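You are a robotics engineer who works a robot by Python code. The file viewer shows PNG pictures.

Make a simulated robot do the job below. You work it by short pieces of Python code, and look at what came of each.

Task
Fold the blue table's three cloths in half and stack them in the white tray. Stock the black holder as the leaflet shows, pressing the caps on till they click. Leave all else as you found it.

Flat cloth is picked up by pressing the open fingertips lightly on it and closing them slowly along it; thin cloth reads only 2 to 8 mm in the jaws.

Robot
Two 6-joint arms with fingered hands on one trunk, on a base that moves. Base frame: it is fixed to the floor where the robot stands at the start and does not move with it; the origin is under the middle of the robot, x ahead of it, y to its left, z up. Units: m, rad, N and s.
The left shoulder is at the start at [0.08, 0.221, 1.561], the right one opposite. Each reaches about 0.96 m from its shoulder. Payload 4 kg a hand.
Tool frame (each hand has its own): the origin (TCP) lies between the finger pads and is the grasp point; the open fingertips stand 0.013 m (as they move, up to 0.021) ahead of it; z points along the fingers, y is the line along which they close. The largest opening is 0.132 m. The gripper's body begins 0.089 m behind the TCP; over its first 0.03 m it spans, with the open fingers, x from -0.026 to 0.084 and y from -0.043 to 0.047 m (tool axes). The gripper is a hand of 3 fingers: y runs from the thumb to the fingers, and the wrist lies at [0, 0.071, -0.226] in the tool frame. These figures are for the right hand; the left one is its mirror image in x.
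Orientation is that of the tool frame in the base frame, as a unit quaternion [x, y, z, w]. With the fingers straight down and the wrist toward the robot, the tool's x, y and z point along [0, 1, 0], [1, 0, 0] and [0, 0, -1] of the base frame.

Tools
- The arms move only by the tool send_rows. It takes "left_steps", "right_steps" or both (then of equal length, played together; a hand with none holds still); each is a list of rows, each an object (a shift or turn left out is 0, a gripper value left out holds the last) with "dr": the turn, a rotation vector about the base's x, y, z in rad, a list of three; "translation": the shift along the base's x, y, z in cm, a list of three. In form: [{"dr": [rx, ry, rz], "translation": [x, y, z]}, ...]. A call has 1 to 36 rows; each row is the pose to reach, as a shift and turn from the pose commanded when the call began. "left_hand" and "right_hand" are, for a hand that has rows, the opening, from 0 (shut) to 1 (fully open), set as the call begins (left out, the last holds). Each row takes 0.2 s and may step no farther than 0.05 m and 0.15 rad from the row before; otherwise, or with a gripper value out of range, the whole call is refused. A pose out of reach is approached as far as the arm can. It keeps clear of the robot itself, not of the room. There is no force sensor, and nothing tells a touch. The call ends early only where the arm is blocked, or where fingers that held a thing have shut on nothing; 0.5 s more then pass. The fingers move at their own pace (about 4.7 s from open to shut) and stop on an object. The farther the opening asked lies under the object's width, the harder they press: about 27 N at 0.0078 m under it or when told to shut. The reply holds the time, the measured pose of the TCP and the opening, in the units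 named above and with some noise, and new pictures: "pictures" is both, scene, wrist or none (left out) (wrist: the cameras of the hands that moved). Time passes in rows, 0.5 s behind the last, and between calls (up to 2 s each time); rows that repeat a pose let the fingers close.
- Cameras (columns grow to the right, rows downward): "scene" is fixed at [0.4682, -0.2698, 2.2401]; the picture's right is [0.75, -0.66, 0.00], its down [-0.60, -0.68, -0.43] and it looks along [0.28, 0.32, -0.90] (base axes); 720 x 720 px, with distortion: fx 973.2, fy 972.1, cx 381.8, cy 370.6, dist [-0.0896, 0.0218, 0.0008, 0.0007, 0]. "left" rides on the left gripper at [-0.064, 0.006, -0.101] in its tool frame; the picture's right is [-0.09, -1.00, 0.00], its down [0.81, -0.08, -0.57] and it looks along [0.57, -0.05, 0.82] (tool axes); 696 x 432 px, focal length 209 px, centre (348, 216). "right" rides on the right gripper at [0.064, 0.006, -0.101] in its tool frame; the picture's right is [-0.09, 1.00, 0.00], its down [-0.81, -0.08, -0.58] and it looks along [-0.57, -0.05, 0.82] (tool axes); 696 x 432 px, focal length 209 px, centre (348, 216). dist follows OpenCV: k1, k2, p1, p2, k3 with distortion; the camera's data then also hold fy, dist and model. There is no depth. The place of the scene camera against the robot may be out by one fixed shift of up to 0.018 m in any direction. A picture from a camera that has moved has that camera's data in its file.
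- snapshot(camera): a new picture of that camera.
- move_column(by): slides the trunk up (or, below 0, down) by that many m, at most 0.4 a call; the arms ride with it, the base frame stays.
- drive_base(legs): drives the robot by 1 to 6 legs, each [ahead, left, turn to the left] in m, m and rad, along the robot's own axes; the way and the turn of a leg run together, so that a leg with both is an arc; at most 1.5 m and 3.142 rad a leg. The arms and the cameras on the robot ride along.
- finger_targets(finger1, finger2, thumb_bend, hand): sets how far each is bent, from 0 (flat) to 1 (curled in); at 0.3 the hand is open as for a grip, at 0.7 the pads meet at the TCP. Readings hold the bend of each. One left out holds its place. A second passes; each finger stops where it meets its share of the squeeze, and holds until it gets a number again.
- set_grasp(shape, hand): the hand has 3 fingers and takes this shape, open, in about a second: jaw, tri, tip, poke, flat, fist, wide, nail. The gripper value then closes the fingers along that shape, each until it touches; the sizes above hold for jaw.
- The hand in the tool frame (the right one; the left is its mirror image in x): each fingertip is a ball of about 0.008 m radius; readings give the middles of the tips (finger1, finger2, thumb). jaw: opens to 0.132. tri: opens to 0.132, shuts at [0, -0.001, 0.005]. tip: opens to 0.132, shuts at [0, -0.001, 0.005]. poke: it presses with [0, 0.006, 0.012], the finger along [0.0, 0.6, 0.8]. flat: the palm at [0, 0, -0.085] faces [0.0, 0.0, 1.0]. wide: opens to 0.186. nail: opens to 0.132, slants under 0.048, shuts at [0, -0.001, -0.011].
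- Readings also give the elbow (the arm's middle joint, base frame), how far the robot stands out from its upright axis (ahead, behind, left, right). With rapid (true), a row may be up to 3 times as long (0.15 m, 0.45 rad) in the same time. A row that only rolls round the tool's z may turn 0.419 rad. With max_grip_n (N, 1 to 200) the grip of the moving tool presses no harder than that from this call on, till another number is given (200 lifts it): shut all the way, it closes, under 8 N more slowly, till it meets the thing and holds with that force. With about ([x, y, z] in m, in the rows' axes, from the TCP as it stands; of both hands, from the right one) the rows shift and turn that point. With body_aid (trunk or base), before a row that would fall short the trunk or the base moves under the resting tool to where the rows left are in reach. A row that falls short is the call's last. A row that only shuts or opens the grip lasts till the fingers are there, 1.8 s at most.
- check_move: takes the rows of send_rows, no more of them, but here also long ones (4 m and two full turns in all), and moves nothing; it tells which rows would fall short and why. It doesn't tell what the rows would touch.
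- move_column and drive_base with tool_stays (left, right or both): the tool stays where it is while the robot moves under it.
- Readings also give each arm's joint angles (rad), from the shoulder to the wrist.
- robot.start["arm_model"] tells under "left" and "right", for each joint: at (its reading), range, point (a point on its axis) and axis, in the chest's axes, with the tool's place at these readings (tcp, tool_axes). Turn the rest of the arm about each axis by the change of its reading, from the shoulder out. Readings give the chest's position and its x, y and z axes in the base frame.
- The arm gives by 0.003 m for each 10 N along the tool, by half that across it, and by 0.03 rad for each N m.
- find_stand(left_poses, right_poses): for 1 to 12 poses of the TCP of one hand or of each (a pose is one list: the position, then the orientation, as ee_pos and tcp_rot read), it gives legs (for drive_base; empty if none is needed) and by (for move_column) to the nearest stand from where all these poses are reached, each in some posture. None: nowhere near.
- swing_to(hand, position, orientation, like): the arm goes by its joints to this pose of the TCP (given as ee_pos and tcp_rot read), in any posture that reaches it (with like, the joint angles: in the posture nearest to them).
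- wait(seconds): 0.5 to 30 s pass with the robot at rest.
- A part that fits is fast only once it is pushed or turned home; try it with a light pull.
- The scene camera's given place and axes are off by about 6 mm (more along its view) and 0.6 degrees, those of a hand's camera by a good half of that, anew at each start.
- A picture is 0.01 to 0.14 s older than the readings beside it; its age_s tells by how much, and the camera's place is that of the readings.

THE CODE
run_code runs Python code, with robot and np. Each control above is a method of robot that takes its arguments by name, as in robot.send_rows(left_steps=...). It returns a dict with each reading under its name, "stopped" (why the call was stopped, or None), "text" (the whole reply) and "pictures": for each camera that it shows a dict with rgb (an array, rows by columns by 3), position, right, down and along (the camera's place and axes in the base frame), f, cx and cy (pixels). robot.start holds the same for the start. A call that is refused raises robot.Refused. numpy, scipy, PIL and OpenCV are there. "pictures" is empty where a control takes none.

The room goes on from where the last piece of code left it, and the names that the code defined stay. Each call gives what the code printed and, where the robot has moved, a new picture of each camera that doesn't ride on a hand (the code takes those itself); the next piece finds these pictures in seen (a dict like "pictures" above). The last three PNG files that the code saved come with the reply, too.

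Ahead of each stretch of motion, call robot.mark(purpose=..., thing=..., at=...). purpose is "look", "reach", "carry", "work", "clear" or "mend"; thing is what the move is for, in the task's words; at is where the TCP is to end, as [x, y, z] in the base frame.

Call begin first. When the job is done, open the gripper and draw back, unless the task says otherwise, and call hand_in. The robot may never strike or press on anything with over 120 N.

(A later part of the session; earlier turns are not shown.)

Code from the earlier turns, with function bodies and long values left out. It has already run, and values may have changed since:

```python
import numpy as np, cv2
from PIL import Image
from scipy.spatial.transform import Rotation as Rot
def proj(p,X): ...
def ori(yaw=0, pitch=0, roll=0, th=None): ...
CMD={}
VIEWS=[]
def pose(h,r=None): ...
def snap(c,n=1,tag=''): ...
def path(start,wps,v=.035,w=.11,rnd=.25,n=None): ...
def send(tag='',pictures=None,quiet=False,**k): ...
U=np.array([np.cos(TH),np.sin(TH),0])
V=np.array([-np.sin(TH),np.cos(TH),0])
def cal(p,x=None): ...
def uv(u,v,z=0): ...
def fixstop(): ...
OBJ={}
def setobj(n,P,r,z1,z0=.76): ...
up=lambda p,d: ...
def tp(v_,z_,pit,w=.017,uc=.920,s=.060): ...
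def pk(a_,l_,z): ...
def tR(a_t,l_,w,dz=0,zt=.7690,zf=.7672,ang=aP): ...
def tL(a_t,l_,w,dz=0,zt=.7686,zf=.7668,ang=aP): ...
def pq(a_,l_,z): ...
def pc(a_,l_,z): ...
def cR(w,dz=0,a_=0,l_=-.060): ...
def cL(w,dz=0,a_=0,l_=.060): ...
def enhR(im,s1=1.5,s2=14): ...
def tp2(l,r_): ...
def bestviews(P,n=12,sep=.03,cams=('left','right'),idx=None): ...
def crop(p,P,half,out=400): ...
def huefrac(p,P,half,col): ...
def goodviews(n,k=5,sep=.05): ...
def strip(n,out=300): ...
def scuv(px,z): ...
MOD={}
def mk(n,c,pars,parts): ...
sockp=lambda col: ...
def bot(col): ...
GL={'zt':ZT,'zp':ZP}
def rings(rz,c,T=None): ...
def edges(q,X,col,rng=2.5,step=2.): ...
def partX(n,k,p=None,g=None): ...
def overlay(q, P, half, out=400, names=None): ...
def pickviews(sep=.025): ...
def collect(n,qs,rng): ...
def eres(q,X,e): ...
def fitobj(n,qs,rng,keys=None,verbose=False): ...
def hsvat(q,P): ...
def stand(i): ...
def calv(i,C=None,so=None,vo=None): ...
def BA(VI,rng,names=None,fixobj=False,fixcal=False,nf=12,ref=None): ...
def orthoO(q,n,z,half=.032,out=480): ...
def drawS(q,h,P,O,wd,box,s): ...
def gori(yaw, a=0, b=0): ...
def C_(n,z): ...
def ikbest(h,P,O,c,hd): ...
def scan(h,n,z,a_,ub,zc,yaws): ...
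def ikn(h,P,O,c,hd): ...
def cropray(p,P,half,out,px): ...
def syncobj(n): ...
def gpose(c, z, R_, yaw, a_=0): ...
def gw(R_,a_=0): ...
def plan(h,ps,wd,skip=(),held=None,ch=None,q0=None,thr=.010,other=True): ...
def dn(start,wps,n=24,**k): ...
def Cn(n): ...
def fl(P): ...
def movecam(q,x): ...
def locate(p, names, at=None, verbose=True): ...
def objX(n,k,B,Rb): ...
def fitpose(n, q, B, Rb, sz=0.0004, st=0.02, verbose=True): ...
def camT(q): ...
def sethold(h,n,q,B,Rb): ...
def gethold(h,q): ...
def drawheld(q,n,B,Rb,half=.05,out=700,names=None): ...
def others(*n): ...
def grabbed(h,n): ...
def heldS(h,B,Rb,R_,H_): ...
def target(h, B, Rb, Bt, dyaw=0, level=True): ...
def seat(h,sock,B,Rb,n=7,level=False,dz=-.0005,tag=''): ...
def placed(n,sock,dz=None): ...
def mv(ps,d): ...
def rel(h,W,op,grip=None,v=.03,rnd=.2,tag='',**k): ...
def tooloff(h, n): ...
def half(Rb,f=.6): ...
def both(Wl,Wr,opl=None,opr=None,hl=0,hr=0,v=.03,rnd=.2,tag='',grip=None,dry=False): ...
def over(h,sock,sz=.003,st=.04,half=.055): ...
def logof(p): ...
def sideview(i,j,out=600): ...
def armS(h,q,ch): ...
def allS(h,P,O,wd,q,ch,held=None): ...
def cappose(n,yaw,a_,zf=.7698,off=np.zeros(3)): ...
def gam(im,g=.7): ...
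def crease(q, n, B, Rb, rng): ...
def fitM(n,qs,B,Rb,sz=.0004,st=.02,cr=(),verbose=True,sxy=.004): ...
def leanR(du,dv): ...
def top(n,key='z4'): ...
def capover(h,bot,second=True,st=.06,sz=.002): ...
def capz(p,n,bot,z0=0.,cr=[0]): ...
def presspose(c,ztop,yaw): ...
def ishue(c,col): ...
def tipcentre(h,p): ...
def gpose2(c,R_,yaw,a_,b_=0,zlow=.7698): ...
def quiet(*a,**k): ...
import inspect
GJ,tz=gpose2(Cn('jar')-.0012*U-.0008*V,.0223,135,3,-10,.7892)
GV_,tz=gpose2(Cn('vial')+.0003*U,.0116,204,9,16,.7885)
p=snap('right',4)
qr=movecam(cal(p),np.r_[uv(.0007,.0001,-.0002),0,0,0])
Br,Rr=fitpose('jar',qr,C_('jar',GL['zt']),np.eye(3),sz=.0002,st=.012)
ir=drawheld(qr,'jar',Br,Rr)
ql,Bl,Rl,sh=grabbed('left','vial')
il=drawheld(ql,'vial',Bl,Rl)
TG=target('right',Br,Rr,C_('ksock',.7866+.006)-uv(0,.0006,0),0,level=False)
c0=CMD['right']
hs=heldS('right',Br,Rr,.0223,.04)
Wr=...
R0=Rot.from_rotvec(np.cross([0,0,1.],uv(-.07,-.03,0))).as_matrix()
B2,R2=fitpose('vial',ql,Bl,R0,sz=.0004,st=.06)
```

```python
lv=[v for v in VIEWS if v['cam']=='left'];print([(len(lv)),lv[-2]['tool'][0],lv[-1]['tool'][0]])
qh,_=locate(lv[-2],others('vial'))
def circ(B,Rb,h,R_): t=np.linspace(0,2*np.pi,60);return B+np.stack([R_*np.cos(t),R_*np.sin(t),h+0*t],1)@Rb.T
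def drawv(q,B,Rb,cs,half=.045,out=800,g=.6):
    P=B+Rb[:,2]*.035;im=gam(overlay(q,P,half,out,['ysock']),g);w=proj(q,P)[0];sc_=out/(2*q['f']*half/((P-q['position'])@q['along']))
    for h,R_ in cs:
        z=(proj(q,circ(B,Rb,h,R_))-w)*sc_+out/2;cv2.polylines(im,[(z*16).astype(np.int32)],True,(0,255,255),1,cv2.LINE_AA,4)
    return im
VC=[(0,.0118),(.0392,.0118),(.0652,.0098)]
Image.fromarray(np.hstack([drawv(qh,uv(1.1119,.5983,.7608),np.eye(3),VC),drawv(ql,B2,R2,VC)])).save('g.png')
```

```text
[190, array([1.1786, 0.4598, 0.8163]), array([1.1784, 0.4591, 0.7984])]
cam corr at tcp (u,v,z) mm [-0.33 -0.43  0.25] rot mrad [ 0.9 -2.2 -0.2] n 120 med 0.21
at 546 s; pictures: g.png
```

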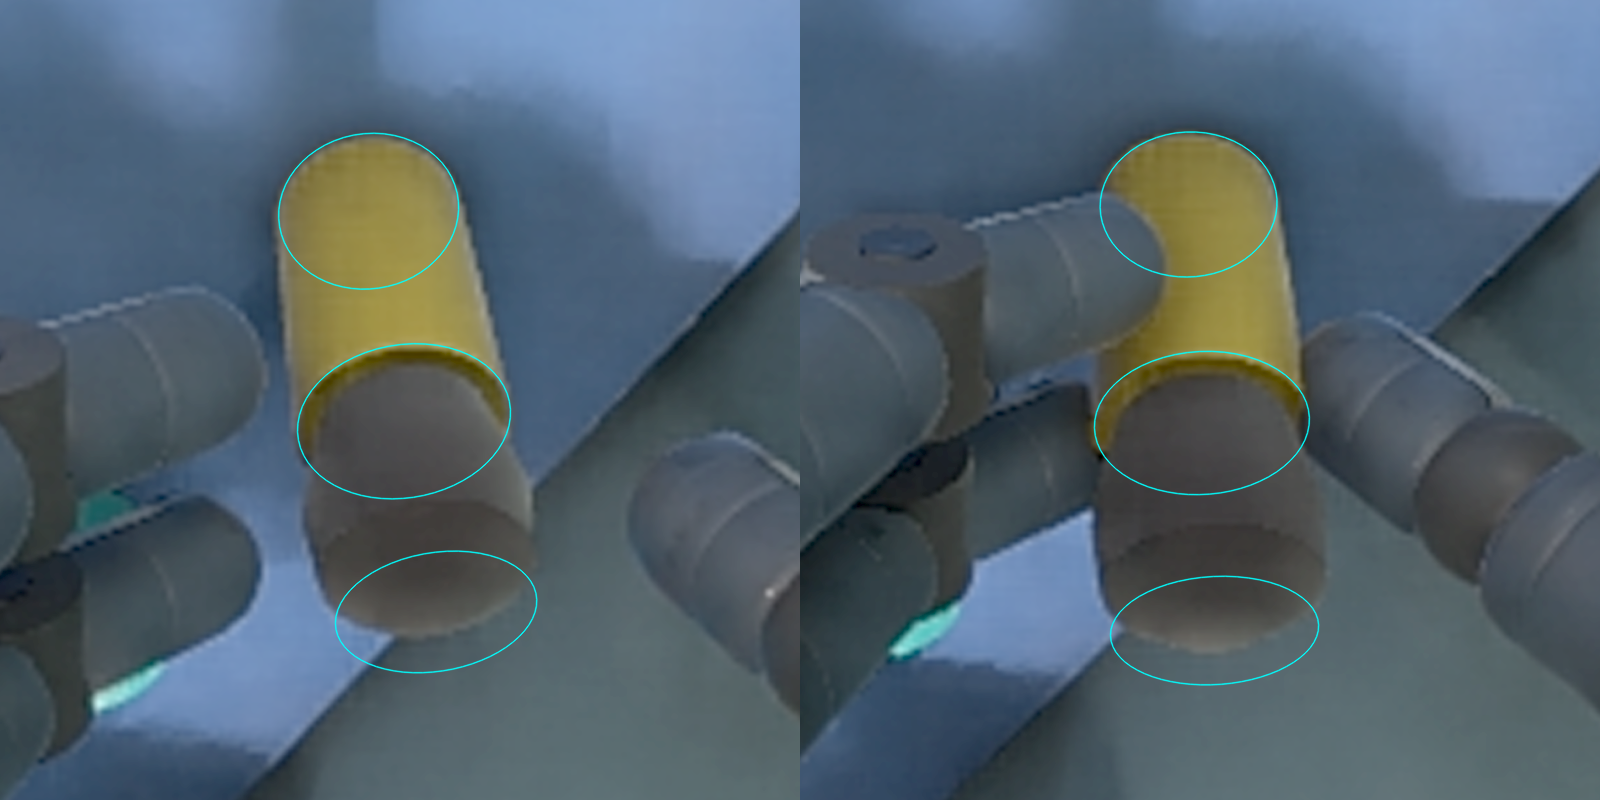

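```python
MOD['vial']['p'].update(R=.0119,z1=.7995)
Rl=Rot.from_rotvec(np.cross([0,0,1.],uv(-.091,-.009,0))).as_matrix();Bl=B2.copy();sethold('left','vial',ql,Bl,Rl)
hv=heldS('left',Bl,Rl,.012,.062)
setobj('jar2',Cn('ksock'),.0223,.808)
for dy in(4,8,12,16):
    TV=target('left',Bl,Rl,C_('ysock',GL['zp']),dy,True)
    print(dy,quiet('left',dn(up(TV,.05),[TV],4),.028,skip=('vial',),thr=.02,other=False)[12:])
OBJ.pop('jar2')
TV=target('left',Bl,Rl,C_('ysock',.7866+.006),10,True)
cl=CMD['left']
WV=(uv(.895,.535,.872),TV[1])
Wl=[up(cl,.025),mv(cl,uv(-.03,.004,.06)),(uv(1.0,.585,.872),slerp(cl[1],TV[1],.3) if 'slerp' in globals() else cl[1]),WV]
plan('left',dn(cl,Wl,30,rnd=.2),.018,held=hv,thr=.02,other=False)
Wr=[up(c0,.045),mv(c0,uv(-.012,.008,.085)),(uv(.945,.256,.907),c0[1]),(uv(.885,.272,.907),c0[1]),mv(TG,uv(-.002,0,.055)),TG]
both(Wl,Wr,dry=True,v=.024)
```

```text
4 0.0000 margin 0.50 j6max -1.38 [-0.47  0.09  1.92 -0.5  -1.38 -2.13] {'gsock': (0.0184, 4, 24), 'ysock': (0.005, 4, 12), 'ksock': (0.0147, 4, 0), 'gbottle': (0.0135, 3, 27), 'gbottle_n': (0.0183, 4, 27), 'jar2': (0.012, 4, 0)}
8 0.0000 margin 0.47 j6max -1.42 [-0.49  0.1   1.91 -0.55 -1.42 -2.07] {'gsock': (0.0196, 4, 24), 'ysock': (0.005, 4, 12), 'ksock': (0.0139, 4, 0), 'gbottle': (0.0162, 3, 27), 'jar2': (0.0104, 4, 1)}
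12 0.0000 margin 0.43 j6max -1.46 [-0.5   0.11  1.9  -0.6  -1.46 -2.  ] {'ysock': (0.005, 4, 12), 'ksock': (0.0132, 4, 0), 'gbottle': (0.0188, 4, 26), 'jar2': (0.0087, 4, 1)}
16 0.0000 margin 0.39 j6max -1.50 [-0.51  0.12  1.88 -0.64 -1.5  -1.93] {'ysock': (0.005, 4, 12), 'ksock': (0.0126, 4, 0), 'jar2': (0.0072, 4, 1)}
left ik err 0.0000 margin 0.25 j6max -0.78 [ 0.01  0.17  2.03 -0.25 -1.44 -2.51] {'shelf': (0.0132, 0, 52), 'table': (-0.0053, 0, 46)}
rows 15 gap between arms (np.float64(0.114), 14)
at 546 s; pictures: none, as the robot has not moved
```

```python
TV=target('left',Bl,Rl,C_('ysock',.7866+.006),5,True);WV=(uv(.885,.52,.872),TV[1]);Wl[-1]=WV
both(Wl,Wr,dry=True,v=.02)
robot.mark(purpose='carry',thing='jar (right hand) and vial (left hand)',at=[float(x) for x in up(TG,-.025)[0]])
both(Wl,Wr,v=.02);fixstop()
qr,Br,Rr=over('right','ksock',half=.06)
pl=snap('left',6);Image.fromarray(gam(pl['rgb'],.8)).save('h.png')
```

```text
rows 17 gap between arms (np.float64(0.106), 16)
rows 17 gap between arms (np.float64(0.106), 16)
left t=549.7 P [0.9415 0.4076 0.8714] err mm [-0.6  0.1 -0.6] rot [-0.002 -0.001 -0.001] w 0.0176 q [-0.    0.13  2.08 -0.19 -1.44 -2.57] stop None
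right t=549.7 P [0.881  0.1668 0.8295] err mm [ 0.3  0.7 -0.3] rot [ 0.001 -0.     0.001] w 0.0392 q [-0.54  0.2   1.87 -0.69 -1.66 -1.96] stop None
cam corr at tcp (u,v,z) mm [ 0.68 -0.23 -0.  ] rot mrad [-0.6 -2.4 -0.6] n 204 med 0.26
predicted off (u,v) mm [ 0.6  -0.53] z 0.7932 lean [-0.6  0.8]
jar base [0.8533 0.2762] 0.7938 shift mm [ 0.34 -0.6   0.57] lean (u,v) deg [-2.2  1. ] n 55 med 0.18
measured off (u,v) mm [ 0.94 -1.12]
at 550 s; pictures: scene, g.png, h.png
```

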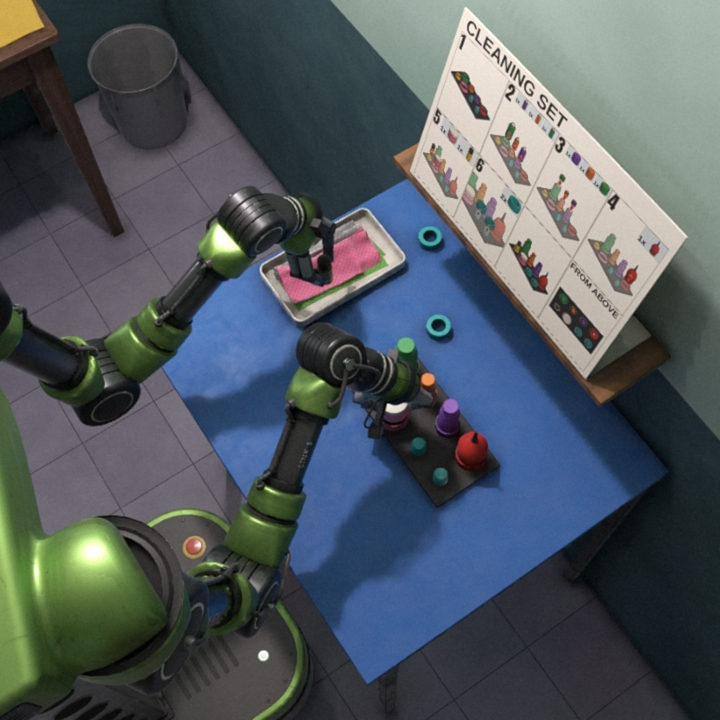

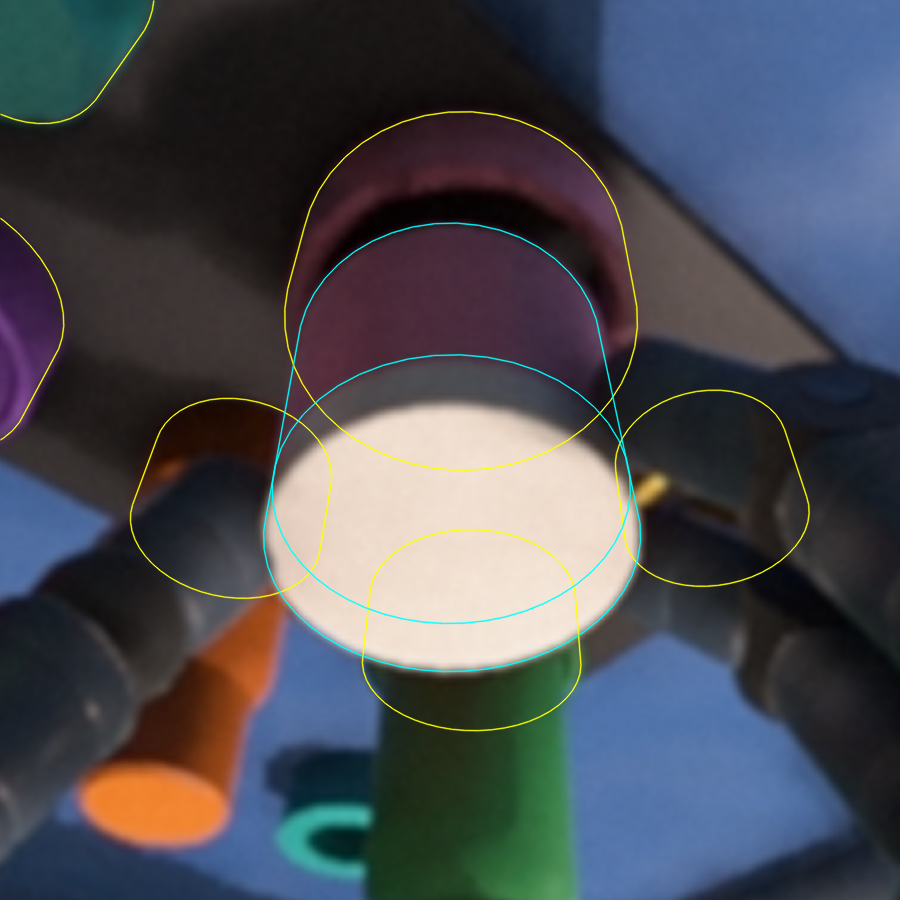

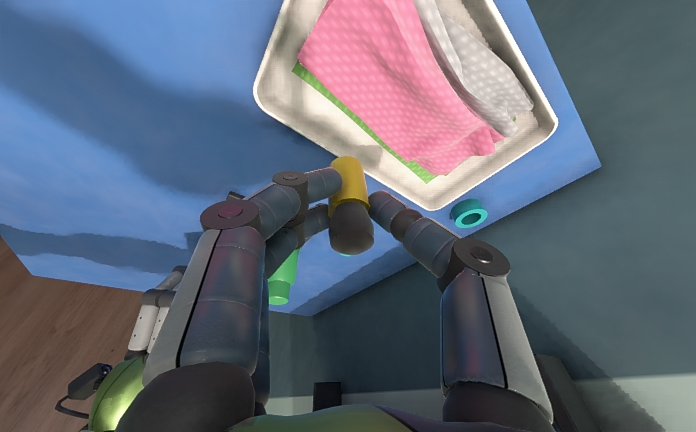

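```python
seat('right','ksock',Br+uv(-.0001,.0002,-.0003),half(Rr),level=True);fixstop()
qr,Br,Rr=over('right','ksock',half=.06)
```

```text
right t=551.3 P [0.8806 0.167  0.8046] err mm [-0.2  0.4  0.7] rot [-0.001 -0.007  0.002] w 0.0388 q [-0.53  0.18  1.82 -0.67 -1.62 -1.92] stop None
cam corr at tcp (u,v,z) mm [ 0.96 -0.02 -0.44] rot mrad [-2.3 -2.9 -0.2] n 213 med 0.26
predicted off (u,v) mm [-0.    0.03] z 0.768 lean [0.2 0.3]
jar base [0.8534 0.2772] 0.7684 shift mm [ 1.05 -0.14  0.38] lean (u,v) deg [-1.9  0. ] n 41 med 0.18
measured off (u,v) mm [ 1.05 -0.11]
at 551 s; pictures: scene, g.png
```

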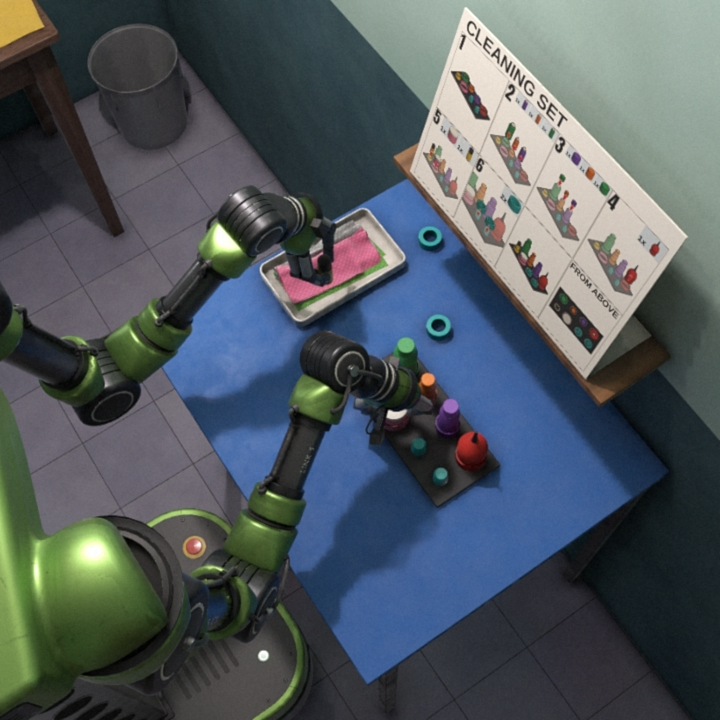

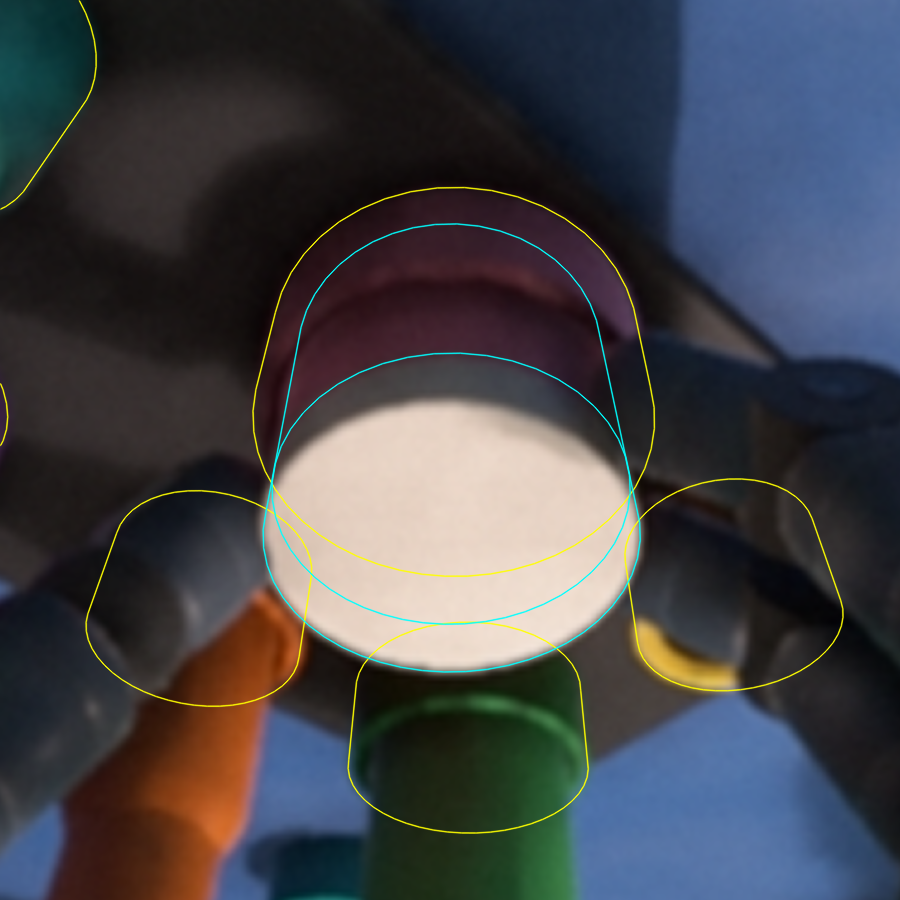

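```python
placed('jar','ksock');print(OBJ['jar'])
setobj('vial2',Cn('ysock'),.012,.83)
def scan(h,n,c,yaws,abs_,wd,zlow,dz,skip,thr=.012,R_=.0197):
    out=[]
    for yaw in yaws:
        for a,b in abs_:
            G_,tz=gpose2(c,R_,yaw,a,b,zlow)
            s=quiet(h,dn(up(G_,dz),[G_],3),wd,skip=skip,thr=thr,other=False)
            print(h,n,yaw,a,b,(tz-zlow).round(4),s[s.index('err')+4:])
scan('right','ring1',Cn('ring1'),(150,165,180,195),((3,0),(3,-8),(6,8)),.054,.7705,.04,('ring1','table'))
scan('right','peg2',Cn('peg2'),(130,145,160),((3,0),(3,-8)),.048,.7779,.035,('peg2','holder','table'))
```

```text
(array([0.88  , 0.1706]), 0.022294695678629475, 0.76, 0.8078177668266922)
right ring1 150 3 0 [0.0055 0.0038 0.    ] 0.1456 margin 0.16 j6max -1.16 [-0.35  0.54  0.21  2.69 -1.16 -2.51] {'ksock': (0.0087, 0, 46), 'peg1': (0.0015, 0, 46), 'jar': (0.0116, 0, 46), 'holder': (-0.01, 0, 49)}
right ring1 150 3 -8 [0.0071 0.002  0.    ] 0.1344 margin 0.03 j6max -1.14 [-0.41  0.54  0.21  2.82 -1.14 -2.44] {'gsock': (0.0103, 0, 7), 'ksock': (0.007, 0, 46), 'jar': (0.0092, 0, 46), 'holder': (0.0007, 0, 7)}
right ring1 150 6 8 [0.0065 0.008  0.    ] 0.1475 margin 0.18 j6max -1.16 [-0.29  0.56  0.21  2.53 -1.16 -2.59] {'peg1': (-0.0099, 0, 46), 'peg2': (0.0118, 0, 46), 'holder': (-0.026, 0, 49)}
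right ring1 165 3 0 [0.0055 0.0038 0.    ] 0.1521 margin 0.18 j6max -1.24 [-0.31  0.55  0.21  2.51 -1.24 -2.28] {'ksock': (0.0112, 0, 47), 'peg1': (-0.0072, 0, 46), 'holder': (-0.0196, 0, 49)}
right ring1 165 3 -8 [0.0071 0.002  0.    ] 0.1376 margin 0.18 j6max -1.22 [-0.36  0.54  0.21  2.61 -1.22 -2.21] {'ksock': (0.0073, 0, 46), 'peg1': (0.0015, 0, 46), 'jar': (0.0101, 0, 46), 'holder': (-0.0091, 0, 49)}
right ring1 165 6 8 [0.0065 0.008  0.    ] 0.1585 margin 0.18 j6max -1.24 [-0.25  0.57  0.21  2.35 -1.24 -2.38] {'psock': (0.0035, 0, 46), 'rsock': (0.0076, 0, 46), 'peg1': (-0.0162, 0, 46), 'peg2': (-0.0009, 0, 46), 'pbottle': (0.0072, 0, 46), 'pbottle_n': (0.0102, 0, 46), 'blower': (0.008, 0, 46), 'holder': (-0.0358, 0, 49)}
right ring1 180 3 0 [0.0055 0.0038 0.    ] 0.1614 margin 0.18 j6max -1.34 [-0.28  0.56  0.21  2.35 -1.34 -2.07] {'psock': (0.0095, 0, 46), 'peg1': (-0.0131, 0, 46), 'peg2': (0.0091, 0, 46), 'holder': (-0.0285, 0, 49)}
right ring1 180 3 -8 [0.0071 0.002  0.    ] 0.1442 margin 0.18 j6max -1.31 [-0.31  0.55  0.21  2.43 -1.31 -1.99] {'ksock': (0.0114, 0, 46), 'peg1': (-0.0079, 0, 46), 'holder': (-0.0199, 0, 49)}
right ring1 180 6 8 [0.0065 0.008  0.    ] 0.1719 margin 0.18 j6max -1.35 [-0.23  0.58  0.21  2.21 -1.35 -2.17] {'psock': (-0.0044, 0, 46), 'rsock': (-0.0065, 0, 46), 'peg1': (-0.0166, 0, 49), 'peg2': (-0.0086, 1, 46), 'pbottle': (-0.0005, 0, 46), 'pbottle_n': (0.0026, 0, 46), 'blower': (-0.0061, 0, 46), 'blower_n': (0.0086, 0, 46), 'holder': (-0.0413, 0, 49)}
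right ring1 195 3 0 [0.0055 0.0038 0.    ] 0.1728 margin 0.18 j6max -1.45 [-0.25  0.57  0.21  2.24 -1.45 -1.87] {'psock': (0.0012, 0, 46), 'rsock': (0.007, 0, 46), 'peg1': (-0.018, 0, 46), 'peg2': (-0.0, 0, 46), 'pbottle': (0.0048, 0, 46), 'pbottle_n': (0.0078, 0, 46), 'blower': (0.0074, 0, 46), 'holder': (-0.0362, 0, 49)}
right ring1 195 3 -8 [0.0071 0.002  0.    ] 0.1538 margin 0.18 j6max -1.42 [-0.27  0.56  0.21  2.29 -1.42 -1.8 ] {'psock': (0.0074, 0, 46), 'peg1': (-0.0144, 0, 46), 'peg2': (0.0063, 0, 46), 'pbottle': (0.011, 0, 46), 'holder': (-0.0302, 0, 49)}
right ring1 195 6 8 [0.0065 0.008  0.    ] 0.1870 margin 0.18 j6max -1.46 [-0.21  0.59  0.21  2.11 -1.46 -1.98] {'psock': (-0.0097, 0, 46), 'rsock': (-0.0165, 0, 46), 'peg1': (-0.0177, 0, 49), 'peg2': (-0.0142, 0, 49), 'pbottle': (-0.0056, 0, 46), 'pbottle_n': (-0.0024, 0, 46), 'blower': (-0.0161, 0, 46), 'blower_n': (-0.0012, 0, 46), 'holder': (-0.04, 1, 49)}
right peg2 130 3 0 [0.0055 0.0038 0.    ] 0.0683 margin 0.12 j6max -1.64 [-0.03  0.34  0.21  2.73 -1.64 -2.69] {'psock': (0.0079, 0, 31), 'rsock': (0.0045, 1, 27), 'blower': (0.005, 2, 27)}
right peg2 130 3 -8 [0.0071 0.002  0.    ] 0.0868 margin 0.00 j6max -1.62 [-0.4   0.35  0.2  -2.86 -1.62 -2.68] {'psock': (0.0075, 0, 31), 'rsock': (0.0068, 3, 25), 'peg1': (0.0106, 0, 32), 'pbottle': (0.0118, 0, 31), 'blower': (0.0072, 0, 25)}
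right peg2 145 3 0 [0.0055 0.0038 0.    ] 0.0733 margin 0.18 j6max -1.70 [ 0.03  0.35  0.21  2.51 -1.7  -2.5 ] {'psock': (0.0107, 0, 31), 'peg1': (0.0068, 0, 31)}
right peg2 145 3 -8 [0.0071 0.002  0.    ] 0.0608 margin 0.18 j6max -1.68 [-0.04  0.34  0.21  2.64 -1.68 -2.42] {'peg1': (-0.0009, 0, 31)}
right peg2 160 3 0 [0.0055 0.0038 0.    ] 0.0807 margin 0.17 j6max -1.78 [ 0.08  0.37  0.21  2.32 -1.78 -2.33] {'peg1': (-0.0054, 0, 31)}
right peg2 160 3 -8 [0.0071 0.002  0.    ] 0.0658 margin 0.18 j6max -1.76 [ 0.04  0.35  0.21  2.42 -1.76 -2.24] {'peg1': (-0.0119, 0, 31)}
at 551 s; pictures: none, as the robot has not moved
```

```python
scan('left','ring2',Cn('ring2'),(205,220,235,250),((5,20),(7,20),(5,24),(8,16)),.054,.7698,.025,('ring2','table'),thr=.016)
scan('left','peg1',Cn('peg1'),(205,220,235),((5,22),),.048,.7772,.035,('peg1','holder','table'))
scan('left','peg2',Cn('peg2'),(205,220,235),((5,22),),.048,.7772,.035,('peg2','holder','table'))
scan('left','ring1',Cn('ring1'),(165,180,195,210,225),((3,0),(3,8)),.054,.7705,.04,('ring1','table'))
```

```text
left ring2 205 5 20 [0.0029 0.0095 0.    ] 0.3758 margin 0.00 j6max -1.64 [-0.32  0.94  0.03 -1.28 -1.64 -3.  ] {'gbottle': (-0.0329, 3, 48), 'gbottle_n': (-0.033, 3, 48), 'wall': (-0.0395, 0, 42)}
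left ring2 205 7 20 [0.0046 0.0111 0.    ] 0.3711 margin 0.00 j6max -1.62 [-0.33  0.94  0.03 -1.28 -1.62 -3.  ] {'gbottle': (-0.0317, 3, 48), 'gbottle_n': (-0.033, 3, 48), 'wall': (-0.0418, 3, 42)}
left ring2 205 5 24 [0.002  0.0101 0.    ] 0.3717 margin 0.00 j6max -1.65 [-0.32  0.95  0.03 -1.24 -1.65 -3.  ] {'gbottle': (-0.0205, 3, 48), 'gbottle_n': (-0.025, 3, 48), 'wall': (-0.0519, 0, 42)}
left ring2 205 8 16 [0.0064 0.0113 0.    ] 0.3731 margin 0.00 j6max -1.59 [-0.33  0.92  0.03 -1.32 -1.59 -3.  ] {'gsock': (0.0113, 3, 48), 'obottle': (0.0139, 3, 48), 'obottle_n': (0.0128, 3, 48), 'gbottle': (-0.0419, 3, 48), 'gbottle_n': (-0.0412, 3, 48), 'wall': (-0.0305, 3, 42)}
left ring2 220 5 20 [0.0029 0.0095 0.    ] 0.3966 margin 0.00 j6max -1.83 [-0.25  1.03  0.03 -0.92 -1.83 -3.  ] {'shelf': (0.0097, 0, 46), 'wall': (-0.0484, 0, 42)}
left ring2 220 7 20 [0.0046 0.0111 0.    ] 0.3919 margin 0.00 j6max -1.81 [-0.26  1.03  0.03 -0.92 -1.81 -3.  ] {'shelf': (0.0078, 0, 46), 'wall': (-0.0524, 3, 42)}
left ring2 220 5 24 [0.002  0.0101 0.    ] 0.3927 margin 0.00 j6max -1.84 [-0.24  1.03  0.03 -0.91 -1.84 -3.  ] {'shelf': (0.0054, 0, 46), 'leaflet': (0.0146, 0, 46), 'wall': (-0.0589, 0, 42)}
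left ring2 220 8 16 [0.0064 0.0113 0.    ] 0.3938 margin 0.00 j6max -1.79 [-0.27  1.02  0.03 -0.93 -1.79 -3.  ] {'shelf': (0.0115, 0, 46), 'wall': (-0.0439, 3, 42)}
left ring2 235 5 20 [0.0029 0.0095 0.    ] 0.4089 margin 0.00 j6max -2.01 [-0.14  1.05  0.11 -0.58 -2.01 -3.  ] {'shelf': (-0.0189, 0, 46), 'leaflet': (-0.0109, 0, 46), 'wall': (-0.051, 3, 42)}
left ring2 235 7 20 [0.0046 0.0111 0.    ] 0.4043 margin 0.00 j6max -2.01 [-0.15  1.04  0.12 -0.58 -2.01 -3.  ] {'shelf': (-0.0216, 0, 46), 'leaflet': (-0.0136, 0, 46), 'wall': (-0.0564, 3, 42)}
left ring2 235 5 24 [0.002  0.0101 0.    ] 0.4058 margin 0.00 j6max -2.01 [-0.14  1.04  0.12 -0.59 -2.01 -3.  ] {'shelf': (-0.0217, 0, 46), 'leaflet': (-0.0137, 0, 46), 'wall': (-0.0588, 3, 42)}
left ring2 235 8 16 [0.0064 0.0113 0.    ] 0.4054 margin 0.00 j6max -2.01 [-0.15  1.05  0.11 -0.57 -2.01 -3.  ] {'shelf': (-0.0204, 0, 46), 'leaflet': (-0.0124, 0, 46), 'wall': (-0.0513, 0, 42)}
left ring2 250 5 20 [0.0029 0.0095 0.    ] 0.2854 margin 0.00 j6max -2.01 [ 0.11  0.55  0.32  2.86 -2.01  0.26] {'wall': (-0.0472, 0, 42), 'tray': (-0.0573, 0, 49)}
left ring2 250 7 20 [0.0046 0.0111 0.    ] 0.2906 margin 0.00 j6max -2.01 [ 0.11  0.54  0.34  2.86 -2.01  0.26] {'wall': (-0.0536, 3, 42), 'tray': (-0.0584, 0, 49)}
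left ring2 250 5 24 [0.002  0.0101 0.    ] 0.2870 margin 0.00 j6max -2.01 [ 0.11  0.55  0.33  2.83 -2.01  0.25] {'wall': (-0.0518, 0, 42), 'tray': (-0.0581, 0, 49)}
left ring2 250 8 16 [0.0064 0.0113 0.    ] 0.2922 margin 0.00 j6max -2.01 [ 0.11  0.54  0.33  2.86 -2.01  0.25] {'wall': (-0.0522, 0, 42), 'tray': (-0.0581, 0, 49)}
left peg1 205 5 22 [0.0025 0.0098 0.    ] 0.3172 margin 0.00 j6max -2.01 [-0.71  0.97  0.03 -0.49 -2.01 -3.  ] {'psock': (0.0052, 0, 21), 'rsock': (-0.0134, 1, 19), 'ksock': (-0.0155, 0, 30), 'peg2': (0.0002, 3, 3), 'pbottle': (0.0094, 0, 21), 'blower': (-0.013, 0, 19), 'blower_n': (-0.0001, 3, 46), 'jar': (-0.0123, 0, 31)}
left peg1 220 5 22 [0.0025 0.0098 0.    ] 0.2424 margin 0.00 j6max -2.01 [-0.47  0.27  0.69  2.86 -2.01  0.27] {'osock': (0.0102, 0, 43), 'psock': (-0.0064, 0, 21), 'rsock': (-0.008, 1, 7), 'ksock': (-0.0101, 0, 31), 'peg2': (0.0103, 3, 1), 'pbottle': (-0.0043, 0, 21), 'pbottle_n': (-0.0015, 0, 21), 'obottle': (0.0119, 0, 43), 'blower': (-0.0076, 0, 7), 'blower_n': (0.0084, 0, 7), 'jar': (-0.0056, 0, 31)}
left peg1 235 5 22 [0.0025 0.0098 0.    ] 0.2282 margin 0.00 j6max -2.01 [-0.43  0.29  0.67  2.51 -2.01 -0.21] {'osock': (0.0085, 0, 43), 'psock': (-0.0161, 0, 20), 'rsock': (-0.0049, 1, 7), 'ksock': (0.0014, 0, 32), 'pbottle': (-0.0161, 0, 20), 'pbottle_n': (-0.0132, 0, 20), 'obottle': (0.0085, 0, 43), 'obottle_n': (0.0085, 0, 43), 'blower': (-0.0045, 0, 7), 'blower_n': (0.0115, 0, 7), 'jar': (0.0051, 0, 32)}
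left peg2 205 5 22 [0.0025 0.0098 0.    ] 0.3411 margin 0.00 j6max -2.01 [-0.77  1.01  0.03 -0.42 -2.01 -3.  ] {'rsock': (-0.0003, 0, 21), 'peg1': (-0.0122, 0, 31), 'blower': (0.0001, 0, 21)}
left peg2 220 5 22 [0.0025 0.0098 0.    ] 0.2456 margin 0.00 j6max -2.01 [-0.55  0.34  0.61  2.76 -2.01  0.11] {'psock': (0.0094, 0, 43), 'rsock': (-0.0114, 0, 20), 'peg1': (-0.0018, 0, 31), 'pbottle': (0.0107, 0, 43), 'blower': (-0.0109, 0, 20), 'blower_n': (0.001, 0, 21)}
left peg2 235 5 22 [0.0025 0.0098 0.    ] 0.2277 margin 0.00 j6max -2.01 [-0.49  0.39  0.54  2.36 -2.01 -0.38] {'psock': (0.0085, 0, 43), 'rsock': (-0.022, 0, 19), 'ysock': (0.0091, 0, 48), 'ksock': (0.01, 0, 48), 'peg1': (0.0082, 0, 32), 'pbottle': (0.0085, 0, 43), 'pbottle_n': (0.0085, 0, 43), 'blower': (-0.0215, 0, 19), 'blower_n': (-0.0105, 0, 20)}
left ring1 165 3 0 [0.0055 0.0038 0.    ] 0.1656 margin 0.18 j6max 1.66 [-0.47  0.54  0.21  0.97  1.61 -1.34] {'ysock': (0.0105, 0, 46), 'ksock': (0.0046, 0, 46), 'jar': (0.0077, 0, 46), 'holder': (-0.0041, 0, 46)}
left ring1 165 3 8 [0.0038 0.0054 0.    ] 0.1847 margin 0.18 j6max 1.69 [-0.48  0.55  0.21  1.02  1.64 -1.26] {'ysock': (0.0075, 0, 46), 'ksock': (-0.0044, 0, 46), 'jar': (-0.0014, 0, 46), 'vial2': (0.0109, 0, 46), 'holder': (-0.0109, 0, 46)}
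left ring1 180 3 0 [0.0055 0.0038 0.    ] 0.1795 margin 0.18 j6max 1.79 [-0.48  0.55  0.21  1.03  1.74 -1.53] {'ysock': (0.0081, 0, 46), 'ksock': (-0.0027, 0, 46), 'jar': (0.0003, 0, 46), 'vial2': (0.0115, 0, 46), 'holder': (-0.0095, 0, 46)}
left ring1 180 3 8 [0.0038 0.0054 0.    ] 0.1993 margin 0.18 j6max 1.82 [-0.48  0.55  0.21  1.04  1.77 -1.46] {'ysock': (0.0038, 0, 46), 'ksock': (-0.0073, 0, 46), 'jar': (-0.0043, 0, 46), 'vial2': (0.0072, 0, 46), 'holder': (-0.0138, 0, 46)}
left ring1 195 3 0 [0.0055 0.0038 0.    ] 0.1940 margin 0.09 j6max 1.92 [-0.48  0.55  0.21  1.04  1.87 -1.73] {'ysock': (0.0053, 0, 46), 'ksock': (-0.0068, 0, 46), 'jar': (-0.0038, 0, 46), 'vial2': (0.0088, 0, 46), 'holder': (-0.0131, 0, 46)}
left ring1 195 3 8 [0.0038 0.0054 0.    ] 0.2134 margin 0.05 j6max 1.96 [-0.46  0.55  0.21  1.    1.91 -1.69] {'ysock': (-0.0006, 0, 46), 'ksock': (-0.0054, 0, 46), 'jar': (-0.0023, 0, 46), 'vial2': (0.0025, 0, 46), 'holder': (-0.0137, 0, 46)}
left ring1 210 3 0 [0.0055 0.0038 0.    ] 0.2085 margin 0.00 j6max 2.01 [-0.47  0.55  0.21  0.99  2.   -1.96] {'ysock': (0.0008, 0, 46), 'ksock': (-0.0067, 0, 46), 'jar': (-0.0036, 0, 46), 'vial2': (0.0041, 0, 46), 'holder': (-0.0144, 0, 46)}
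left ring1 210 3 8 [0.0038 0.0054 0.    ] 0.2262 margin 0.00 j6max 2.01 [-0.43  0.53  0.24  0.88  2.01 -1.95] {'ysock': (-0.0043, 0, 46), 'ksock': (0.0034, 0, 46), 'jar': (0.0068, 0, 46), 'vial2': (-0.0018, 0, 46), 'holder': (-0.0114, 0, 46)}
left ring1 225 3 0 [0.0055 0.0038 0.    ] 0.2236 margin 0.00 j6max 2.01 [-0.44  0.51  0.3   0.84  2.01 -2.24] {'ysock': (-0.0039, 0, 46), 'ksock': (0.0021, 0, 46), 'jar': (0.0056, 0, 46), 'vial2': (-0.001, 0, 46), 'holder': (-0.0128, 0, 46)}
left ring1 225 3 8 [0.0038 0.0054 0.    ] 0.2386 margin 0.00 j6max 2.01 [-0.37  0.47  0.35  0.63  2.01 -2.3 ] {'ysock': (-0.0, 0, 46), 'vial2': (0.0024, 0, 46), 'holder': (-0.0069, 0, 46)}
at 551 s; pictures: none, as the robot has not moved
```

```python
import types
mine={'R0','R2','B2','circ','VC','hv','lv','qh','Rl','Rr','TV','WV','scan','drawv','S','X','P','O','c','k','W1','W2','TBs','ir','il','hs','c0','cl','A','im','z','pl','pa','pb','p1','G','x','xr','xl','OB0','T_','G_','a','b','dy','dz','f','sh_'}
def names(co):
    s=set(co.co_names)
    for c_ in co.co_consts:
        if isinstance(c_,types.CodeType): s|=names(c_)
    return s
for n_,f_ in list(globals().items()):
    if isinstance(f_,types.FunctionType) and f_.__globals__ is globals():
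        u_=names(f_.__code__)&mine
        if u_: print(n_,u_)
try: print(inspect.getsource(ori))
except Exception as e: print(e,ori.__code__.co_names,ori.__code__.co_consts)
```

```text
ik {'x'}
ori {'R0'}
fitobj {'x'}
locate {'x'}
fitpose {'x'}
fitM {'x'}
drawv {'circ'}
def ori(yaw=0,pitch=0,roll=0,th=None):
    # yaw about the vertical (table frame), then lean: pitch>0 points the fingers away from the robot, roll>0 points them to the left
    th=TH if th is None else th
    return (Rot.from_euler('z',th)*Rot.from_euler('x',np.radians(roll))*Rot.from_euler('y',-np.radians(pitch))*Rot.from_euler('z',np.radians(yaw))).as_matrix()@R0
at 551 s; pictures: none, as the robot has not moved
```

```python
R0=np.array([[0,1,0],[1,0,0],[0,0,-1.]]).T
print(np.abs(gori(135,3,-10)-GJ[1]).max(),np.abs(gori(204,9,16)-GV_[1]).max())
scan('right','ring1',Cn('ring1'),(150,165,180,195),((3,0),(3,-8),(6,8)),.054,.7705,.04,('ring1','table'))
scan('right','peg2',Cn('peg2'),(130,145,160),((3,0),(3,-8)),.048,.7779,.035,('peg2','holder','table'))
```

```text
0.0 0.0
right ring1 150 3 0 [0.     0.     0.0036] 0.0000 margin 0.67 j6max -1.24 [-0.54  0.76  0.82 -0.68 -1.24 -1.96] {}
right ring1 150 3 -8 [0.     0.0033 0.0052] 0.0000 margin 0.71 j6max -1.20 [-0.51  0.65  1.02 -0.61 -1.2  -1.96] {}
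right ring1 150 6 8 [0.0033 0.     0.0078] 0.0000 margin 0.53 j6max -1.25 [-0.57  0.89  0.57 -0.81 -1.25 -1.91] {}
right ring1 165 3 0 [0.     0.     0.0036] 0.0000 margin 0.69 j6max -1.12 [-0.51  0.69  0.95 -0.56 -1.12 -2.24] {'holder': (0.0116, 3, 2)}
right ring1 165 3 -8 [0.     0.0033 0.0052] 0.0000 margin 0.70 j6max -1.08 [-0.48  0.61  1.09 -0.46 -1.08 -2.25] {'holder': (0.0112, 3, 2)}
right ring1 165 6 8 [0.0033 0.     0.0078] 0.0000 margin 0.71 j6max -1.15 [-0.56  0.75  0.83 -0.71 -1.15 -2.21] {}
right ring1 180 3 0 [0.     0.     0.0036] 0.0000 margin 0.40 j6max -1.02 [-0.49  0.64  1.03 -0.39 -1.02 -2.56] {}
right ring1 180 3 -8 [0.     0.0033 0.0052] 0.0000 margin 0.39 j6max -0.98 [-0.44  0.59  1.12 -0.25 -0.98 -2.58] {'gbottle': (0.0091, 3, 7)}
right ring1 180 6 8 [0.0033 0.     0.0078] 0.0000 margin 0.42 j6max -1.04 [-0.54  0.66  0.99 -0.56 -1.04 -2.52] {}
right ring1 195 3 0 [0.     0.     0.0036] 0.0000 margin 0.08 j6max -0.96 [-0.45  0.62  1.08 -0.17 -0.96 -2.9 ] {'holder': (0.0116, 3, 14)}
right ring1 195 3 -8 [0.     0.0033 0.0052] 0.0000 margin 0.06 j6max -0.94 [-0.4   0.6   1.11  0.   -0.94 -2.94] {}
right ring1 195 6 8 [0.0033 0.     0.0078] 0.0000 margin 0.10 j6max -0.95 [-0.51  0.6   1.09 -0.34 -0.95 -2.85] {'gbottle': (0.0094, 3, 7), 'holder': (0.0102, 3, 14)}
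right peg2 130 3 0 [0.     0.     0.0036] 0.0000 margin 0.33 j6max -1.61 [-0.3   0.14  1.81 -0.68 -1.61 -2.11] {'peg1': (0.0067, 3, 15)}
right peg2 130 3 -8 [0.     0.0033 0.0052] 0.0000 margin 0.41 j6max -1.51 [-0.27  0.07  1.9  -0.62 -1.51 -2.05] {'peg1': (0.0089, 3, 14)}
right peg2 145 3 0 [0.     0.     0.0036] 0.0000 margin 0.46 j6max -1.46 [-0.28  0.1   1.87 -0.57 -1.46 -2.33] {'rsock': (0.0051, 3, 25), 'blower': (0.0014, 3, 31)}
right peg2 145 3 -8 [0.     0.0033 0.0052] 0.0000 margin 0.55 j6max -1.37 [-0.22  0.04  1.94 -0.47 -1.37 -2.29] {'rsock': (0.0064, 3, 25), 'blower': (0.0062, 3, 26)}
right peg2 160 3 0 [0.     0.     0.0036] 0.0000 margin 0.38 j6max -1.34 [-0.24  0.06  1.91 -0.4  -1.34 -2.58] {'rsock': (-0.0034, 3, 25), 'blower': (-0.011, 3, 30), 'blower_n': (0.0042, 3, 31)}
right peg2 160 3 -8 [0.     0.0033 0.0052] 0.0000 margin 0.40 j6max -1.26 [-0.17  0.02  1.96 -0.27 -1.26 -2.58] {'rsock': (-0.0021, 3, 25), 'blower': (-0.0055, 1, 27), 'blower_n': (0.0105, 0, 27)}
at 551 s; pictures: none, as the robot has not moved
```

```python
scan('left','ring2',Cn('ring2'),(205,220,235,250),((5,20),(7,20),(5,24),(8,16)),.054,.7698,.025,('ring2','table'),thr=.016)
scan('left','peg1',Cn('peg1'),(205,220,235),((5,22),),.048,.7772,.035,('peg1','holder','table'))
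scan('left','peg2',Cn('peg2'),(205,220,235),((5,22),),.048,.7772,.035,('peg2','holder','table'))
scan('left','ring1',Cn('ring1'),(165,180,195,210,225),((3,0),(3,8)),.054,.7705,.04,('ring1','table'))
```

```text
left ring2 205 5 20 [0.0082 0.     0.0091] 0.0000 margin 0.42 j6max -0.82 [ 0.03  0.61  1.05 -0.07 -0.82 -2.58] {'shelf': (-0.0132, 0, 41), 'leaflet': (0.0125, 0, 41), 'tray': (-0.0019, 3, 16)}
left ring2 205 7 20 [0.0082 0.     0.0108] 0.0000 margin 0.44 j6max -0.80 [ 0.03  0.59  1.08 -0.1  -0.8  -2.55] {'shelf': (-0.0078, 0, 41), 'leaflet': (0.0136, 0, 41), 'tray': (-0.0027, 3, 17)}
left ring2 205 5 24 [0.0098 0.     0.0098] 0.0000 margin 0.40 j6max -0.79 [ 0.06  0.59  1.07  0.02 -0.79 -2.6 ] {'shelf': (-0.004, 0, 41), 'tray': (-0.0027, 3, 17)}
left ring2 205 8 16 [0.0066 0.     0.011 ] 0.0000 margin 0.46 j6max -0.82 [ 0.    0.6   1.08 -0.19 -0.82 -2.52] {'shelf': (-0.0112, 0, 41), 'leaflet': (0.0028, 0, 41), 'tray': (-0.0024, 3, 17)}
left ring2 220 5 20 [0.0082 0.     0.0091] 0.0000 margin 0.80 j6max -0.90 [-0.02  0.59  1.08 -0.36 -0.9  -2.18] {'shelf': (-0.0076, 0, 41), 'leaflet': (0.0037, 0, 41), 'tray': (0.0001, 3, 17)}
left ring2 220 7 20 [0.0082 0.     0.0108] 0.0000 margin 0.82 j6max -0.89 [-0.03  0.58  1.1  -0.41 -0.89 -2.14] {'shelf': (-0.0029, 0, 41), 'leaflet': (0.0065, 0, 41), 'tray': (-0.0009, 3, 17)}
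left ring2 220 5 24 [0.0098 0.     0.0098] 0.0000 margin 0.80 j6max -0.86 [ 0.    0.56  1.12 -0.31 -0.86 -2.18] {'shelf': (0.0014, 0, 41), 'leaflet': (0.0158, 0, 41), 'tray': (-0.0014, 3, 17)}
left ring2 220 8 16 [0.0066 0.     0.011 ] 0.0000 margin 0.83 j6max -0.92 [-0.05  0.6   1.07 -0.48 -0.92 -2.13] {'shelf': (-0.0092, 0, 41), 'leaflet': (-0.001, 0, 41), 'tray': (-0.0001, 3, 17), 'brL': (0.0158, 1, 45)}
left ring2 235 5 20 [0.0082 0.     0.0091] 0.0000 margin 0.92 j6max -1.03 [-0.07  0.61  1.05 -0.59 -1.03 -1.83] {'shelf': (-0.0069, 0, 41), 'leaflet': (0.0014, 0, 41), 'tray': (0.0069, 3, 17), 'brL': (0.0156, 1, 45)}
left ring2 235 7 20 [0.0082 0.     0.0108] 0.0000 margin 0.92 j6max -1.03 [-0.08  0.6   1.06 -0.64 -1.03 -1.8 ] {'shelf': (-0.0035, 0, 41), 'leaflet': (0.0047, 0, 41), 'tray': (0.007, 3, 17)}
left ring2 235 5 24 [0.0098 0.     0.0098] 0.0000 margin 0.96 j6max -0.99 [-0.06  0.57  1.11 -0.56 -0.99 -1.81] {'shelf': (0.004, 0, 41), 'leaflet': (0.0122, 0, 41), 'tray': (0.0049, 3, 17)}
left ring2 235 8 16 [0.0066 0.     0.011 ] 0.0000 margin 0.88 j6max -1.07 [-0.1   0.64  1.   -0.68 -1.07 -1.8 ] {'shelf': (-0.0124, 0, 41), 'leaflet': (-0.0039, 0, 41), 'tray': (0.0089, 3, 17), 'brL': (0.0112, 1, 45)}
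left ring2 250 5 20 [0.0082 0.     0.0091] 0.0000 margin 0.76 j6max -1.19 [-0.12  0.66  0.96 -0.74 -1.19 -1.54] {'shelf': (-0.0114, 0, 41), 'leaflet': (-0.0027, 0, 41), 'brL': (0.0125, 0, 45)}
left ring2 250 7 20 [0.0082 0.     0.0108] 0.0000 margin 0.75 j6max -1.20 [-0.13  0.66  0.96 -0.79 -1.2  -1.51] {'shelf': (-0.0094, 0, 41), 'leaflet': (-0.0007, 0, 41), 'brL': (0.014, 1, 45)}
left ring2 250 5 24 [0.0098 0.     0.0098] 0.0000 margin 0.80 j6max -1.16 [-0.11  0.61  1.03 -0.74 -1.16 -1.51] {'shelf': (0.0008, 0, 41), 'leaflet': (0.0092, 0, 41)}
left ring2 250 8 16 [0.0066 0.     0.011 ] 0.0000 margin 0.72 j6max -1.23 [-0.14  0.72  0.86 -0.81 -1.23 -1.52] {'shelf': (-0.0197, 0, 41), 'leaflet': (-0.0104, 0, 41), 'brL': (0.0053, 0, 45)}
left peg1 205 5 22 [0.009  0.     0.0094] 0.0000 margin 0.67 j6max -1.26 [-0.69  0.18  1.72 -0.58 -1.26 -1.87] {'psock': (0.0041, 3, 24), 'pbottle': (0.0068, 1, 26), 'pbottle_n': (0.0102, 0, 26)}
left peg1 220 5 22 [0.009  0.     0.0094] 0.0000 margin 0.50 j6max -1.44 [-0.75  0.22  1.66 -0.74 -1.44 -1.61] {'psock': (0.0112, 3, 24), 'jar': (0.0094, 3, 28)}
left peg1 235 5 22 [0.009  0.     0.0094] 0.0000 margin 0.32 j6max -1.63 [-0.79  0.29  1.58 -0.84 -1.63 -1.39] {'ksock': (0.0068, 3, 25), 'peg2': (0.0079, 3, 1), 'jar': (-0.0007, 3, 28)}
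left peg2 205 5 22 [0.009  0.     0.0094] 0.0000 margin 0.65 j6max -1.28 [-0.79  0.28  1.58 -0.64 -1.28 -1.77] {'rsock': (0.0003, 3, 24), 'pbottle': (0.0097, 3, 31), 'blower': (-0.0003, 1, 26)}
left peg2 220 5 22 [0.009  0.     0.0094] 0.0000 margin 0.48 j6max -1.46 [-0.84  0.33  1.5  -0.77 -1.46 -1.52] {'rsock': (0.0077, 3, 24), 'blower': (0.0081, 0, 24)}
left peg2 235 5 22 [0.009  0.     0.0094] 0.0000 margin 0.30 j6max -1.65 [-0.88  0.41  1.4  -0.85 -1.65 -1.29] {'peg1': (0.0084, 3, 27)}
left ring1 165 3 0 [0.     0.     0.0036] 0.0238 margin 0.00 j6max -1.02 [-0.29  0.48  1.29 -0.11 -1.02 -3.  ] {'holder': (0.0116, 3, 2)}
left ring1 165 3 8 [0.0033 0.     0.0052] 0.0263 margin 0.00 j6max -1.03 [-0.24  0.48  1.31  0.03 -1.03 -3.  ] {}
left ring1 180 3 0 [0.     0.     0.0036] 0.0000 margin 0.16 j6max -1.06 [-0.3   0.49  1.28 -0.22 -1.06 -2.82] {}
left ring1 180 3 8 [0.0033 0.     0.0052] 0.0000 margin 0.15 j6max -1.03 [-0.24  0.47  1.32 -0.07 -1.03 -2.84] {}
left ring1 195 3 0 [0.     0.     0.0036] 0.0000 margin 0.46 j6max -1.13 [-0.33  0.52  1.24 -0.43 -1.13 -2.5 ] {'holder': (0.0116, 3, 14)}
left ring1 195 3 8 [0.0033 0.     0.0052] 0.0000 margin 0.46 j6max -1.08 [-0.28  0.47  1.32 -0.3  -1.08 -2.51] {'holder': (0.0112, 3, 14)}
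left ring1 210 3 0 [0.     0.     0.0036] 0.0000 margin 0.67 j6max -1.25 [-0.36  0.57  1.16 -0.58 -1.25 -2.22] {'gbottle': (0.011, 3, 19)}
left ring1 210 3 8 [0.0033 0.     0.0052] 0.0000 margin 0.73 j6max -1.19 [-0.32  0.49  1.28 -0.49 -1.19 -2.2 ] {'gbottle': (0.0107, 3, 19)}
left ring1 225 3 0 [0.     0.     0.0036] 0.0000 margin 0.54 j6max -1.38 [-0.38  0.63  1.06 -0.69 -1.38 -1.96] {}
left ring1 225 3 8 [0.0033 0.     0.0052] 0.0000 margin 0.60 j6max -1.32 [-0.36  0.53  1.22 -0.63 -1.32 -1.93] {'gbottle': (0.0099, 2, 19)}
at 551 s; pictures: none, as the robot has not moved
```

```python
OBJ.pop('vial2')
G1,tz=gpose2(Cn('ring1')-.001*U-.0008*V,.0197,150,2,-9,.7712);G1=mv(G1,G1[1]@np.array([0,-.0012,0])*[1,1,0]);print(tz)
c0=CMD['right']
Wr=[up(c0,.05),(c0[0]+uv(.006,.002,.092),c0[1]),(uv(.91,.30,.905),gori(142,3,-10)),(uv(.985,.352,.895),G1[1]),mv(G1,uv(-.002,-.001,.06)),up(G1,.024)]
plan('right',dn(c0,Wr,36,rnd=.2),.054,thr=.02)
plan('right',dn(up(G1,.024),[G1],4),.054,thr=.02)
```

```text
[0.7712 0.775  0.7758]
right ik err 0.0000 margin 0.22 j6max -1.25 [-0.5   0.64  1.1  -0.57 -1.25 -2.01] {'osock': (0.0184, 0, 24), 'ysock': (0.0139, 0, 12), 'ksock': (0.0037, 0, 0), 'ring1': (0.0138, 36, 0), 'pbottle': (0.0098, 0, 29), 'pbottle_n': (0.0095, 0, 31), 'obottle': (0.019, 3, 24), 'gbottle_n': (0.0158, 22, 0), 'jar': (0.0028, 1, 12), 'shelf': (0.0137, 29, 37), 'holder': (0.0199, 0, 0)}
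right ik err 0.0000 margin 0.75 j6max -1.20 [-0.5   0.64  1.03 -0.58 -1.2  -1.97] {'ring1': (0.0072, 4, 12), 'holder': (0.013, 4, 2), 'table': (0.0021, 4, 0)}
at 551 s; pictures: none, as the robot has not moved
```

```python
robot.mark(purpose='reach',thing='teal ring',at=[float(x) for x in G1[0]])
ps=[CMD['right']]*2+path(CMD['right'],Wr,.025,.11,.2);print(len(ps))
send(right=ps,right_hand=.054/.132,max_grip_n=200);fixstop()
def locate2(p,names):
    try: return locate(p,names)
    except ValueError: print('no landmarks');return movecam(cal(p),np.r_[uv(.0007,0,-.0002),0,0,0]),uv(.0007,0,-.0002)
p=snap('right',4);qr,sh=locate2(p,others('ring1'));Br,Rr=fitpose('ring1',qr,C_('ring1',GL['zt']),np.eye(3),sz=.0002,st=.003)
P,O=pose('right');P=P+sh;t=(.0045-(O.T@(Br-P))[2])/(O.T@Rr[:,2])[2];xr=O.T@(Br+t*Rr[:,2]-P);print('axis in tool',xr*1e3)
Image.fromarray(gam(drawheld(qr,'ring1',Br,Rr,.06,750),.8)).save('g.png');Image.fromarray(gam(p['rgb'],.8)).save('h.png')
```

```text
18
right t=556.2 P [1.0424 0.237  0.8018] err mm [-0.   0.8 -1.1] rot [-0.002 -0.001 -0.001] w 0.0532 q [-0.5   0.63  1.13 -0.57 -1.27 -2.01] stop None
cam corr at tcp (u,v,z) mm [ 0.59 -0.13  0.44] rot mrad [ 0.7 -1.5 -1.5] n 34 med 0.15
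ring1 base [1.0043 0.3647] 0.7609 shift mm [-0.86 -0.05  0.1 ] lean (u,v) deg [ 0. -0.] n 43 med 0.27
axis in tool [0.0835 2.5275 4.5   ]
at 556 s; pictures: scene, g.png, h.png
```

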